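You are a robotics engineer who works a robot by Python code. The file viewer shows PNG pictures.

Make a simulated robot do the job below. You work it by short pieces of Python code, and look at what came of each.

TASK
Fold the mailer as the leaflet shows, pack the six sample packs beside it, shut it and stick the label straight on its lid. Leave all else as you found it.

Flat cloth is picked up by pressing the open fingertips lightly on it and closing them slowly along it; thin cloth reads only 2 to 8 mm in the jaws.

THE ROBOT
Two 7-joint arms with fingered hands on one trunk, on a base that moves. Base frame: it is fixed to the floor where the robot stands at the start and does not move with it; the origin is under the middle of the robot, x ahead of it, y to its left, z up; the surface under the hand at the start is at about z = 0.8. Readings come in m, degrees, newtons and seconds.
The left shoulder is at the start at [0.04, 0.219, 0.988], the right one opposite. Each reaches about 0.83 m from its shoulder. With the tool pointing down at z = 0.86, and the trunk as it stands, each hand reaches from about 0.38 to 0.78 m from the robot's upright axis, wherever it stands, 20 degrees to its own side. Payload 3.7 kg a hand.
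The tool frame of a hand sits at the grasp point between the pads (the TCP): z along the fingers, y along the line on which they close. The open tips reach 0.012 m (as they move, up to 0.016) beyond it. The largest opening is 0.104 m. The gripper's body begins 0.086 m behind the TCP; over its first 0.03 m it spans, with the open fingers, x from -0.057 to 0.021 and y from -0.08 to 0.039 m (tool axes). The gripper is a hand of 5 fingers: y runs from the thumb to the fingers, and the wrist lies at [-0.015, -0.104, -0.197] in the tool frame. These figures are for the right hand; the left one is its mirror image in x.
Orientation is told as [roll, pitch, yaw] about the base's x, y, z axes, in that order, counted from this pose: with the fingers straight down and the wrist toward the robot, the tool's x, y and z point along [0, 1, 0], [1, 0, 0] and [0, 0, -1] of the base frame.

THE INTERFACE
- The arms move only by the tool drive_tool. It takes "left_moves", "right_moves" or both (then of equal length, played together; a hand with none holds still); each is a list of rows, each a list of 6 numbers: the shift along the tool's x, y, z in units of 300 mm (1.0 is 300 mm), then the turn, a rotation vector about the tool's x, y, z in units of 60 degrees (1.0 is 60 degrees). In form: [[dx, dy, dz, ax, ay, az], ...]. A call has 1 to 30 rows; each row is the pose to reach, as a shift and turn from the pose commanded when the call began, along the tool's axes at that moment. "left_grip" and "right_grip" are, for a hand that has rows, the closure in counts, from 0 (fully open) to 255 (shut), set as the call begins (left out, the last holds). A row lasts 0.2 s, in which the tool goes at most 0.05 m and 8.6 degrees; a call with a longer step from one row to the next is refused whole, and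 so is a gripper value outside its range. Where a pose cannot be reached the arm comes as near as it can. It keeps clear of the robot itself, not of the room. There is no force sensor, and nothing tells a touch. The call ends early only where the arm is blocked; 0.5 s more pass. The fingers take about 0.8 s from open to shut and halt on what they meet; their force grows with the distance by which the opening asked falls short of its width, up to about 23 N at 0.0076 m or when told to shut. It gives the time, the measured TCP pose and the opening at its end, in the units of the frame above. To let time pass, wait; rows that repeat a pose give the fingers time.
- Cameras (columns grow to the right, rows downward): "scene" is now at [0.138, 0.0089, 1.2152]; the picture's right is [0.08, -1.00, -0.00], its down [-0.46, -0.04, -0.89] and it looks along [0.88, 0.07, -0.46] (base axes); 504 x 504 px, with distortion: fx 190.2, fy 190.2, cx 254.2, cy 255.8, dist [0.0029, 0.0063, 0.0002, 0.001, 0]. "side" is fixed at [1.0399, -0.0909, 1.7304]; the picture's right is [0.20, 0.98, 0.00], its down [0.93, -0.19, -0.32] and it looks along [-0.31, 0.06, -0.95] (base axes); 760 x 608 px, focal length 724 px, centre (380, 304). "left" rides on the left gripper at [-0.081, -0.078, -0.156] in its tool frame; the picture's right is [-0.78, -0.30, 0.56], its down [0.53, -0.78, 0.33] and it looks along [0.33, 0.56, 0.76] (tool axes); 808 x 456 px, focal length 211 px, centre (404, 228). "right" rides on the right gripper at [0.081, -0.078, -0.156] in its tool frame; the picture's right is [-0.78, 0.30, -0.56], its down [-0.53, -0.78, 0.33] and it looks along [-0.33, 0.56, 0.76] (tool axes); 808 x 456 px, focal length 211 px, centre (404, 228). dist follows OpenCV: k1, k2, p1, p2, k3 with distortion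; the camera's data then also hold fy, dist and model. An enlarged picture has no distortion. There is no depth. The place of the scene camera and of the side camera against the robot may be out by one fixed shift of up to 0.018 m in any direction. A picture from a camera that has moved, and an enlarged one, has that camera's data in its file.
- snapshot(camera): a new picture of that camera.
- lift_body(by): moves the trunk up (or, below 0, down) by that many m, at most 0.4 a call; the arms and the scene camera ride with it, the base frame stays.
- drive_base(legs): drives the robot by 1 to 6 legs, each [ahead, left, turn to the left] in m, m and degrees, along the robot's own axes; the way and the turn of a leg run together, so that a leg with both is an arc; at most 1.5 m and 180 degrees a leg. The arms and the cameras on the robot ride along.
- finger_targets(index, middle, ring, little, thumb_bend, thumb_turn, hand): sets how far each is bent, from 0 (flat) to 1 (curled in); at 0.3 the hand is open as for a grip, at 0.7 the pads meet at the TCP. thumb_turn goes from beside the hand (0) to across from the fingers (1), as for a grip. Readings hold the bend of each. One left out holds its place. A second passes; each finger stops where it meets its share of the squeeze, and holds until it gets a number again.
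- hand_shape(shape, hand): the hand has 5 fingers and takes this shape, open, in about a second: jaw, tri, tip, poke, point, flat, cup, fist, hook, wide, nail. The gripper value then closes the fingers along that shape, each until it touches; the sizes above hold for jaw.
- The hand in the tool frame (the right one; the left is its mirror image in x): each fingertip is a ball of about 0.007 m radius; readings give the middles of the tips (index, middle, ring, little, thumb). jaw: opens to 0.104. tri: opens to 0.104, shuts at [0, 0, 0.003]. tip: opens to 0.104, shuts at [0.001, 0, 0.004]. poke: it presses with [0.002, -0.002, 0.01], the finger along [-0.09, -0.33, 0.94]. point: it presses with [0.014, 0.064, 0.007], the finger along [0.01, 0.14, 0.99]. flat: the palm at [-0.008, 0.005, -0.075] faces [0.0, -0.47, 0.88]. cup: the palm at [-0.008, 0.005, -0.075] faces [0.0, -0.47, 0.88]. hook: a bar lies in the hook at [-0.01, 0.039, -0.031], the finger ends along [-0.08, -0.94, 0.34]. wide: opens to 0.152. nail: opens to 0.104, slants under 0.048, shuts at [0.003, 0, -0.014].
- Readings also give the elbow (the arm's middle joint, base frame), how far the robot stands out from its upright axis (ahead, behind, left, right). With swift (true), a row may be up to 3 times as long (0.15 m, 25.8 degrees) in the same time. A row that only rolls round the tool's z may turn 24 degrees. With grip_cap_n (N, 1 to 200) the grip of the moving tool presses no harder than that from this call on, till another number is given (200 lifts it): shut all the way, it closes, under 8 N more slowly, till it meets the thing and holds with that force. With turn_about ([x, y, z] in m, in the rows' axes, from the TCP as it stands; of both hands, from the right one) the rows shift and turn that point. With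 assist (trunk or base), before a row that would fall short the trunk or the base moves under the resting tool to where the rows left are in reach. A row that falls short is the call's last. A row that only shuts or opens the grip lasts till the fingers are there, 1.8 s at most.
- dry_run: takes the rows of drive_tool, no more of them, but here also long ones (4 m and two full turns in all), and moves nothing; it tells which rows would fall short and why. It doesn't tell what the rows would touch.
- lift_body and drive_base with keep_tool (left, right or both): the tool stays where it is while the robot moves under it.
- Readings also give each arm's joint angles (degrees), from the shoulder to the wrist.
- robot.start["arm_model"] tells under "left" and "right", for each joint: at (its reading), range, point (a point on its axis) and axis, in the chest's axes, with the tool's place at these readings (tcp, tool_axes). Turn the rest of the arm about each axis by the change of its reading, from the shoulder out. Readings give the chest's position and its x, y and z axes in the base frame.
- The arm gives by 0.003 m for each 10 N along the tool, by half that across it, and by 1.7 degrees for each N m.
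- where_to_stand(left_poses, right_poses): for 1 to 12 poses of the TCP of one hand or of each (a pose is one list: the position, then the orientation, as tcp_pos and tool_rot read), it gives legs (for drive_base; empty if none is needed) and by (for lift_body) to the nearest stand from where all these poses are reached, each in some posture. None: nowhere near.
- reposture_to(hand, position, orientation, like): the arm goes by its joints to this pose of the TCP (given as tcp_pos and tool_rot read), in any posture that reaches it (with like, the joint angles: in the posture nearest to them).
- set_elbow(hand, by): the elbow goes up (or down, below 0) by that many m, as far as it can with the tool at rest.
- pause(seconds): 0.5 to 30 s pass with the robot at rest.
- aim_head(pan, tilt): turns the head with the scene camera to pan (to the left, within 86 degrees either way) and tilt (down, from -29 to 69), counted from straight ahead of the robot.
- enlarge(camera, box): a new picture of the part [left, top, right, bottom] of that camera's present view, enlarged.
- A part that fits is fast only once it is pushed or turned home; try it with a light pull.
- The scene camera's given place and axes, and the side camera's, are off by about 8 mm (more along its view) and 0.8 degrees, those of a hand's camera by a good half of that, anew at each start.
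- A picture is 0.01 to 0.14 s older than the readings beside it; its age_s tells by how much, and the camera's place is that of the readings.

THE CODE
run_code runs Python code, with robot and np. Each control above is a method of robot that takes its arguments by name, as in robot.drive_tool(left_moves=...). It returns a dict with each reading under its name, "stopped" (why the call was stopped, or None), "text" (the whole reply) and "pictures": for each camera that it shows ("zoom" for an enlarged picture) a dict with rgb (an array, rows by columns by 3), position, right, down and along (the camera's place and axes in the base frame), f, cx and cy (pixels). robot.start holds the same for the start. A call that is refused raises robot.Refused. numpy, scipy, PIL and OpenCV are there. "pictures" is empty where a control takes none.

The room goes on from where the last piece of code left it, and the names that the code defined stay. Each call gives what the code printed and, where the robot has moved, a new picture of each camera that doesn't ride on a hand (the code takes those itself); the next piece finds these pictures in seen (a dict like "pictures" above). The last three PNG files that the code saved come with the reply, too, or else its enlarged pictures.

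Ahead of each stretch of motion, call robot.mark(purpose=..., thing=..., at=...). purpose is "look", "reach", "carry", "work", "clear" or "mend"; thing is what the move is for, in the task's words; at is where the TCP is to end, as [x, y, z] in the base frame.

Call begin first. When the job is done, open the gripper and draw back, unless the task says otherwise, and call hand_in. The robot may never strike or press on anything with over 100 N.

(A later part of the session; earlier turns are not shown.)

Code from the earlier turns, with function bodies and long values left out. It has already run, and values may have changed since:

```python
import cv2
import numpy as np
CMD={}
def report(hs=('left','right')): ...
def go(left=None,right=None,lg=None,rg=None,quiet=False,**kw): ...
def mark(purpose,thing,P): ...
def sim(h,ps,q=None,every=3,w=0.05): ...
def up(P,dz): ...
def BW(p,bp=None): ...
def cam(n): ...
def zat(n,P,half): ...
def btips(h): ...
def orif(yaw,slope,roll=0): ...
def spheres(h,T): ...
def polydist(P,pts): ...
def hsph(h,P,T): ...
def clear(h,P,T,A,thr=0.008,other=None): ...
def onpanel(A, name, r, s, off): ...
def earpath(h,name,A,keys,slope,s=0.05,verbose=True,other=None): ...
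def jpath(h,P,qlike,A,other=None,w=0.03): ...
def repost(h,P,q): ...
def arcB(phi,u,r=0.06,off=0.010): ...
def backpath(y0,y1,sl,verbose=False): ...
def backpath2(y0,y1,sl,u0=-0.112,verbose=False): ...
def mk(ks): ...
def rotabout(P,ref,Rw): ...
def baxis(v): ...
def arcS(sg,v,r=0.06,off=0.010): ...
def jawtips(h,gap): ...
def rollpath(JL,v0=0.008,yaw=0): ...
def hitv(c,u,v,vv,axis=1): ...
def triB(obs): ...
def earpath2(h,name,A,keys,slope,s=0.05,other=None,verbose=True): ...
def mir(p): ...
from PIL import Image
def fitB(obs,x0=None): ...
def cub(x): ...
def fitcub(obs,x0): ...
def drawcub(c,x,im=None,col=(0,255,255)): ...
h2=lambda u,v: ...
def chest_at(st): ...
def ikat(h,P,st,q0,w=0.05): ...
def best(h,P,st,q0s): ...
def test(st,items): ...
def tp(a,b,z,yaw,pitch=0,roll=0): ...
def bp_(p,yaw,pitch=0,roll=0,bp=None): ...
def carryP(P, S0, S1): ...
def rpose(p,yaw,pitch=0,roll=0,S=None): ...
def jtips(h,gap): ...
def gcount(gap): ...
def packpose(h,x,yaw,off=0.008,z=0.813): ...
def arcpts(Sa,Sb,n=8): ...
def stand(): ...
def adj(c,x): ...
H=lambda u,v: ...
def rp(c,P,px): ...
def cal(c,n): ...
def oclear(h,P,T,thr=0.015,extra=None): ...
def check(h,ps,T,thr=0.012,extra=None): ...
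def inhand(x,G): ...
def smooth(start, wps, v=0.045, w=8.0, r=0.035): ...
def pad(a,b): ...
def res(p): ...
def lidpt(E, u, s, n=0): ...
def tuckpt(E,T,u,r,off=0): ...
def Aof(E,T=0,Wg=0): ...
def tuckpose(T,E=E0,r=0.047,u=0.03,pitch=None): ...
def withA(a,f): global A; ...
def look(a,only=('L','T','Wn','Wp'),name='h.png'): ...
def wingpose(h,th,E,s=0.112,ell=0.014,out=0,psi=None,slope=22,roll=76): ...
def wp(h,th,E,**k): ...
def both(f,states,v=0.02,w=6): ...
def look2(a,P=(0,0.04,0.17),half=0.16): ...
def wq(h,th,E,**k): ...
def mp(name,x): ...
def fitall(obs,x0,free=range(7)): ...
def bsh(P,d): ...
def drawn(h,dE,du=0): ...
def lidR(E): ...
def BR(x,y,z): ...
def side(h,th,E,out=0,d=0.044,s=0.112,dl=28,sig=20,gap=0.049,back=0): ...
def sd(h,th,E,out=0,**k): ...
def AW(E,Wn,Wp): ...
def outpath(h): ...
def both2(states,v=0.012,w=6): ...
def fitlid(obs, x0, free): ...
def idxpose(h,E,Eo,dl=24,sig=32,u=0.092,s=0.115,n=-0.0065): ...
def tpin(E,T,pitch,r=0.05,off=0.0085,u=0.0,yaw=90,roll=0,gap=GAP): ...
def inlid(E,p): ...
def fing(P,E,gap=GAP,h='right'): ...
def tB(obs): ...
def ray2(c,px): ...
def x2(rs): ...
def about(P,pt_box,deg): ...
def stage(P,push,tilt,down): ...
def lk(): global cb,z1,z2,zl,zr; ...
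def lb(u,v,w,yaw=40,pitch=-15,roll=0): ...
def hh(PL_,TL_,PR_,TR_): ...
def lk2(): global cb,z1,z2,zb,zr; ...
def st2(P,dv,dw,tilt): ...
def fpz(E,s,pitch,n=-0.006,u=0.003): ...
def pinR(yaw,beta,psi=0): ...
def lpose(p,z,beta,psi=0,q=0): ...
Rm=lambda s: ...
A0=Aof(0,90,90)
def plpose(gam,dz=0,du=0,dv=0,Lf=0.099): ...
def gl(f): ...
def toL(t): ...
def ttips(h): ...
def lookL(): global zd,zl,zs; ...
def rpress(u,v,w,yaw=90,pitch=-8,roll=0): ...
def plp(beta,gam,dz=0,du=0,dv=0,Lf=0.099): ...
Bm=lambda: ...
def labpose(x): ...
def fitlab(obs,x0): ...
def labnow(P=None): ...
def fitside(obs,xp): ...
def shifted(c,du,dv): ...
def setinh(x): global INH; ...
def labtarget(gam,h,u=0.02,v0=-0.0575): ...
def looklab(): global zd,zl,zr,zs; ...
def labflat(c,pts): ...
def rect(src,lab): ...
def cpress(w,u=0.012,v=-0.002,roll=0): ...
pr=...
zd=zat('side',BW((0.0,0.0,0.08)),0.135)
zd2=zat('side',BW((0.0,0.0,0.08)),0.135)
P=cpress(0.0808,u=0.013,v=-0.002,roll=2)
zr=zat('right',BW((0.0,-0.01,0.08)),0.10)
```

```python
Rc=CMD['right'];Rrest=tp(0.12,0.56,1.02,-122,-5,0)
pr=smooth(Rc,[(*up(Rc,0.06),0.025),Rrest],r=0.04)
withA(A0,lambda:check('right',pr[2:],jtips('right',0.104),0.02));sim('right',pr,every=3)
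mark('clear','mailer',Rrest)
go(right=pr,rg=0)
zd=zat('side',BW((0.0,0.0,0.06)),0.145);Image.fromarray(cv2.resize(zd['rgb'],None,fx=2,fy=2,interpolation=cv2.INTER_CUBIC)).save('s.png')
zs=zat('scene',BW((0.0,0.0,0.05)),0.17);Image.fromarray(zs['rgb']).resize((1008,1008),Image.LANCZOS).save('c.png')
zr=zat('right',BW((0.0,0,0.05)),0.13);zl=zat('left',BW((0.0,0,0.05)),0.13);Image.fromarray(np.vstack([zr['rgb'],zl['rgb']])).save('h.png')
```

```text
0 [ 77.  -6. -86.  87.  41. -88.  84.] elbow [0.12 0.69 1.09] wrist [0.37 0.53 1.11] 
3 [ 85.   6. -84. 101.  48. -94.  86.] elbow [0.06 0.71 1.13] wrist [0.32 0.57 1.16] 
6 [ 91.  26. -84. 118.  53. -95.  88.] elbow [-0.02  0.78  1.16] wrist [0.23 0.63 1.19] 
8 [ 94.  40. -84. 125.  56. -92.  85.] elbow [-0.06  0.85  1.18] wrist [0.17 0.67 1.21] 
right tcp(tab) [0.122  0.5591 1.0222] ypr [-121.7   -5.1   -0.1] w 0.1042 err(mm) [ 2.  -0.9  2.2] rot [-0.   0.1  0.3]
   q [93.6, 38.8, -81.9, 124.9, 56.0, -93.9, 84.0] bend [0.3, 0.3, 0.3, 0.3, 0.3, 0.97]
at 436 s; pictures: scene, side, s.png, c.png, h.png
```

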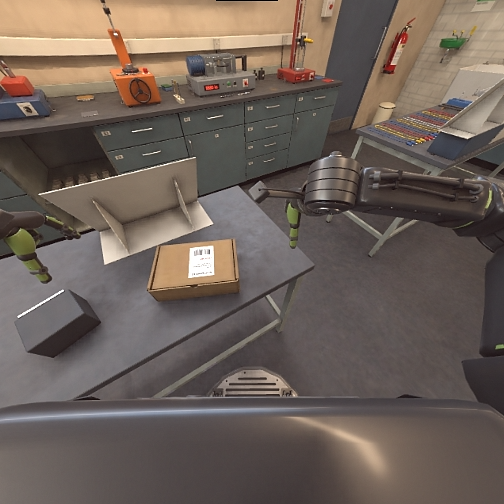

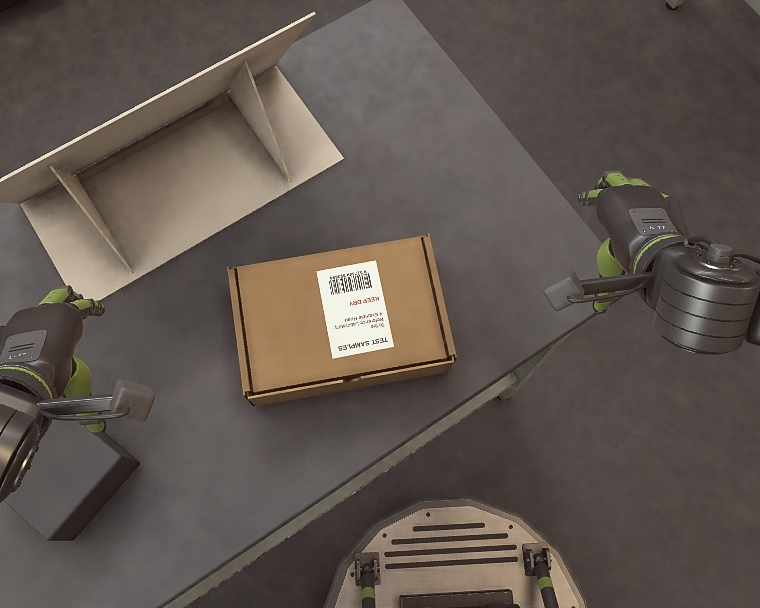

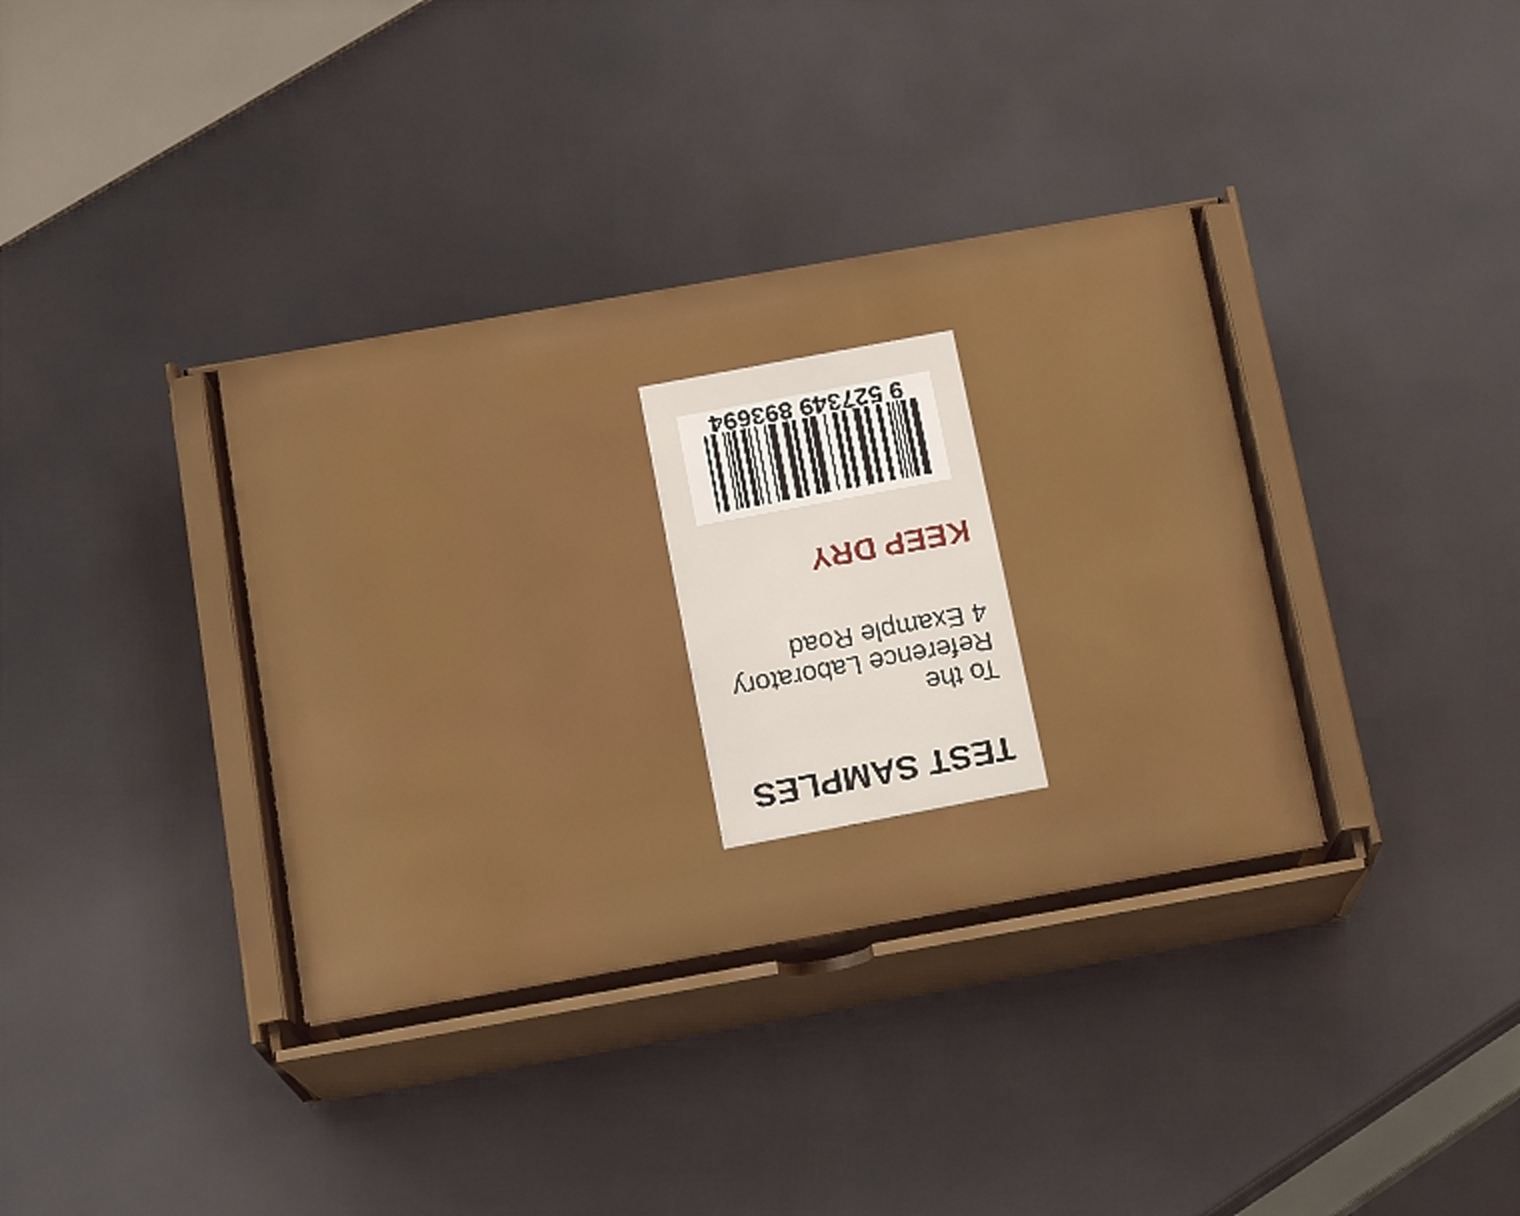

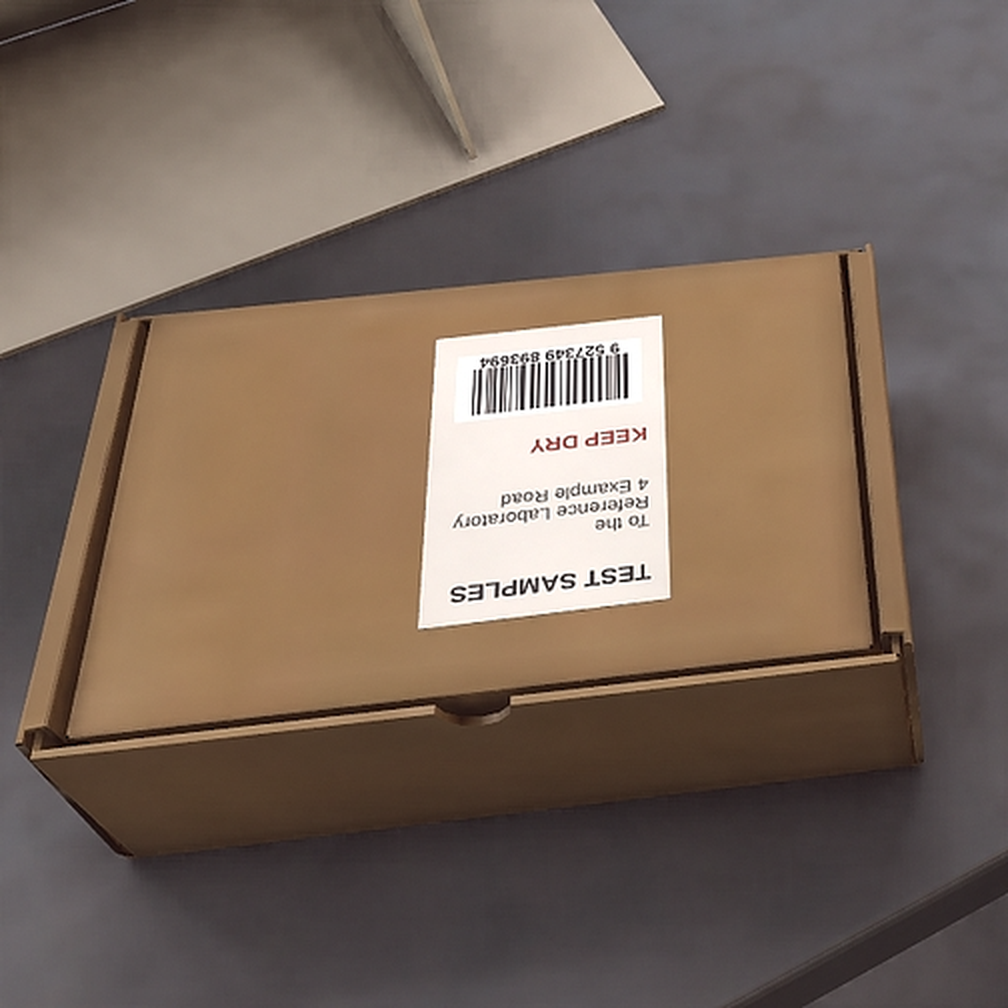

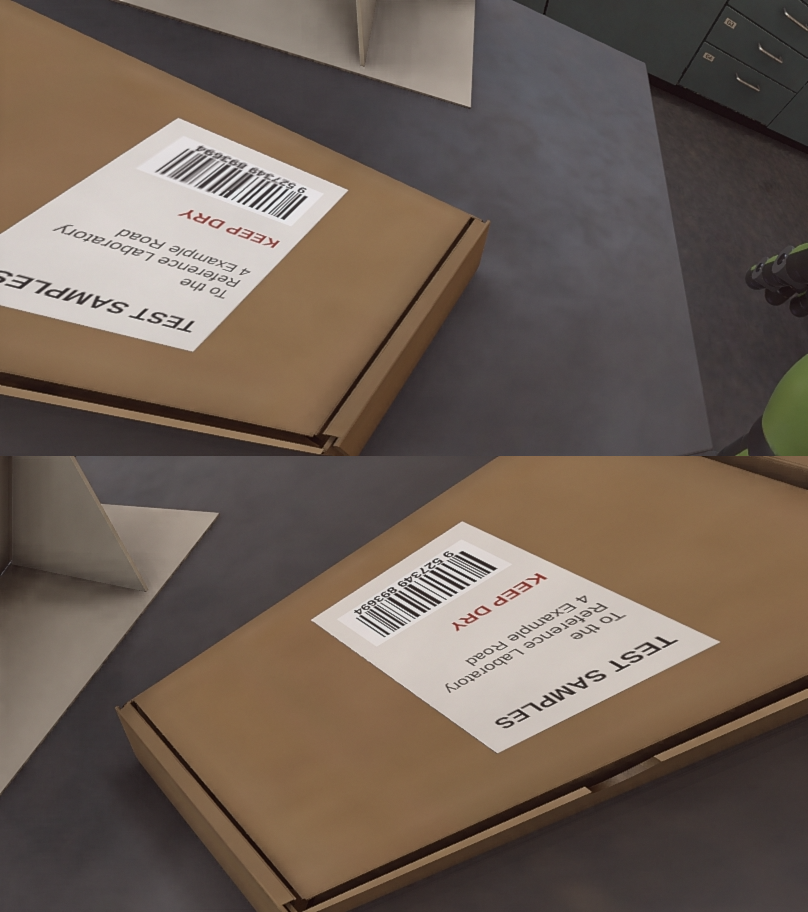

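```python
Hm=cv2.getPerspectiveTransform(np.float32([(166,363),(1234,186),(1381,840),(251,1042)]),np.float32([[-.13,.083],[.13,.083],[.13,-.083],[-.13,-.083]]))
o=cv2.perspectiveTransform(np.float32([[(638,387),(952,330),(1048,786),(724,849)]]),Hm)[0];d=o[0]+o[1]-o[2]-o[3]
print('label centre',o.mean(0).round(4),'angle',np.degrees(np.arctan2(-d[0],d[1])).round(2))
now=cam('side')['rgb'];st0=robot.start['pictures']['side']['rgb']
Image.fromarray(np.hstack([st0,now])).save('s.png')
Image.fromarray(cam('scene')['rgb']).resize((1008,1008),Image.LANCZOS).save('c.png')
report()
```

```text
label centre [0.0185 0.0001] angle 0.85
left tcp(tab) [0.621  0.3827 1.0296] ypr [-111.9    0.1    0.1] w 0.0963 err(mm) [ 1.   2.7 -0.4] rot [ 0.1 -0.1  0.1]
   q [98.0, 102.0, -80.1, 129.1, 78.2, -74.7, 36.6] bend [0.31, 0.3, 0.95, 0.96, 0.34, 0.97]
right tcp(tab) [0.122  0.5591 1.0222] ypr [-121.7   -5.1   -0.1] w 0.1042 err(mm) [ 2.  -0.9  2.2] rot [-0.   0.1  0.3]
   q [93.6, 38.8, -81.9, 124.9, 56.0, -93.9, 84.0] bend [0.3, 0.3, 0.3, 0.3, 0.3, 0.97]
at 439 s; pictures: s.png, c.png
```

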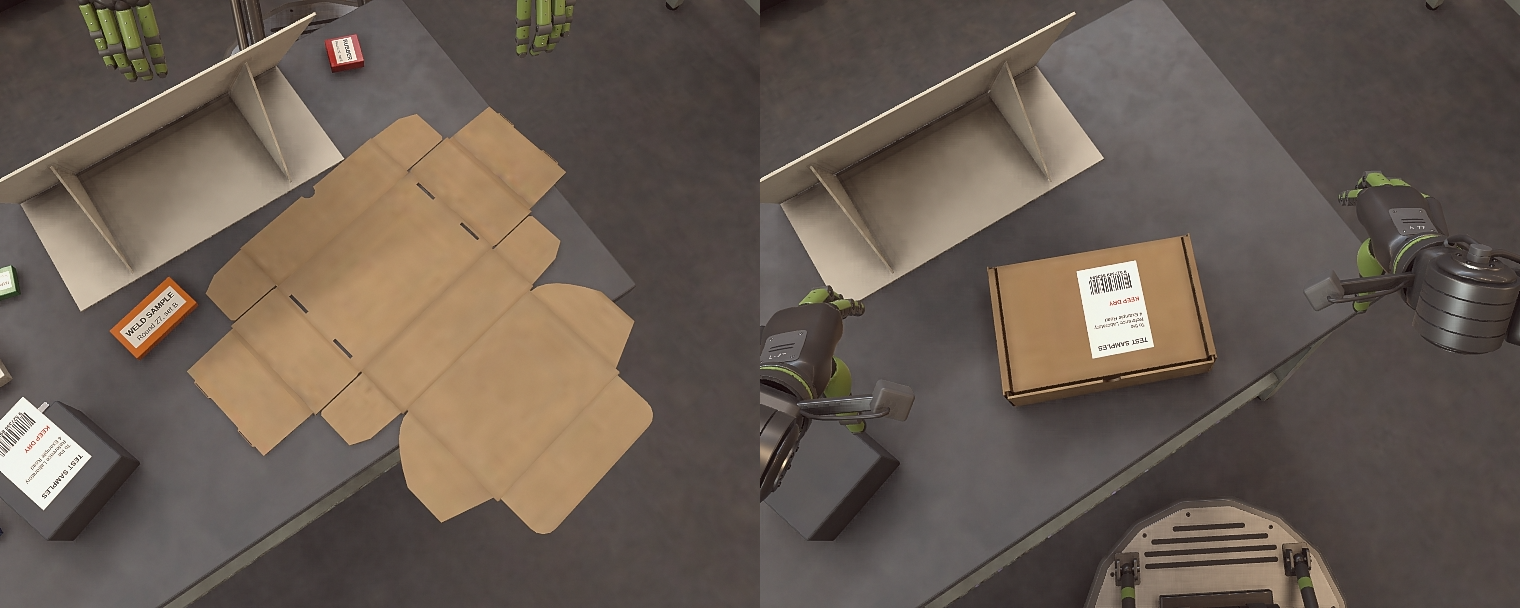

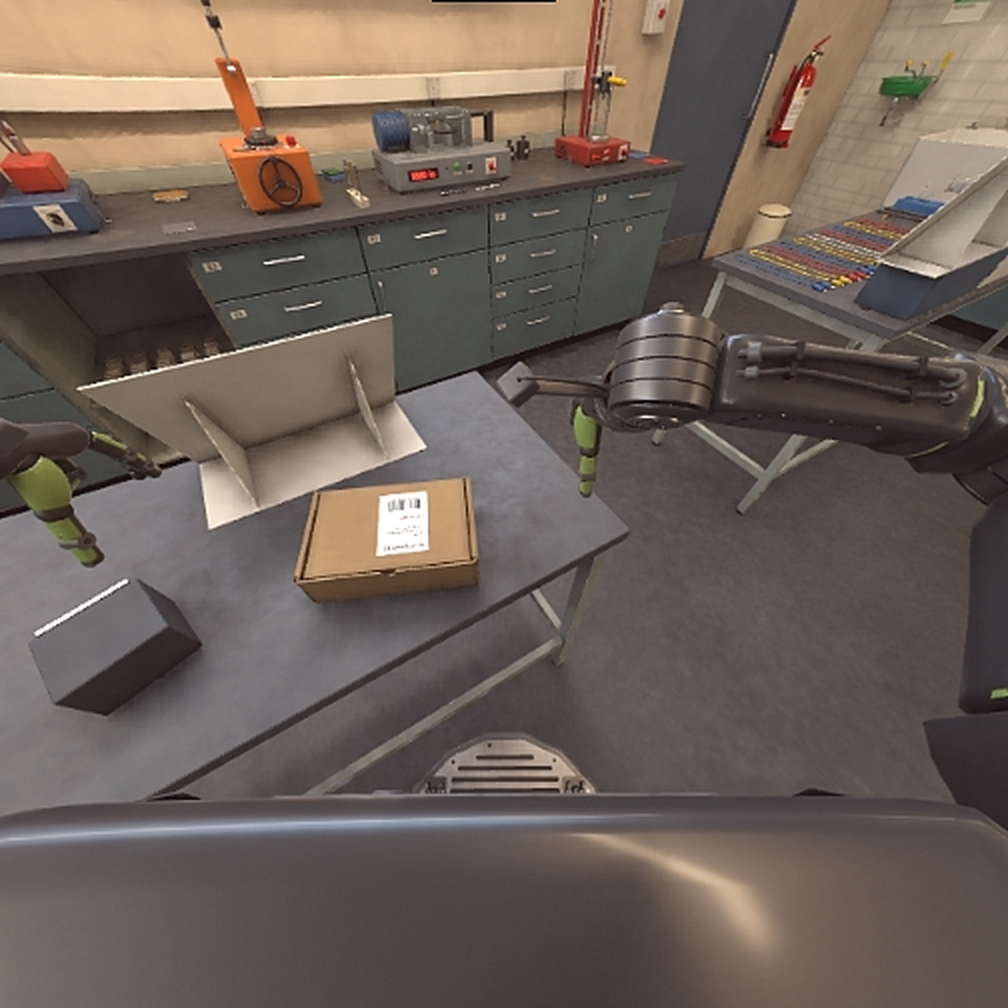

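Request:
hand_in()

```text
Handed in.
```

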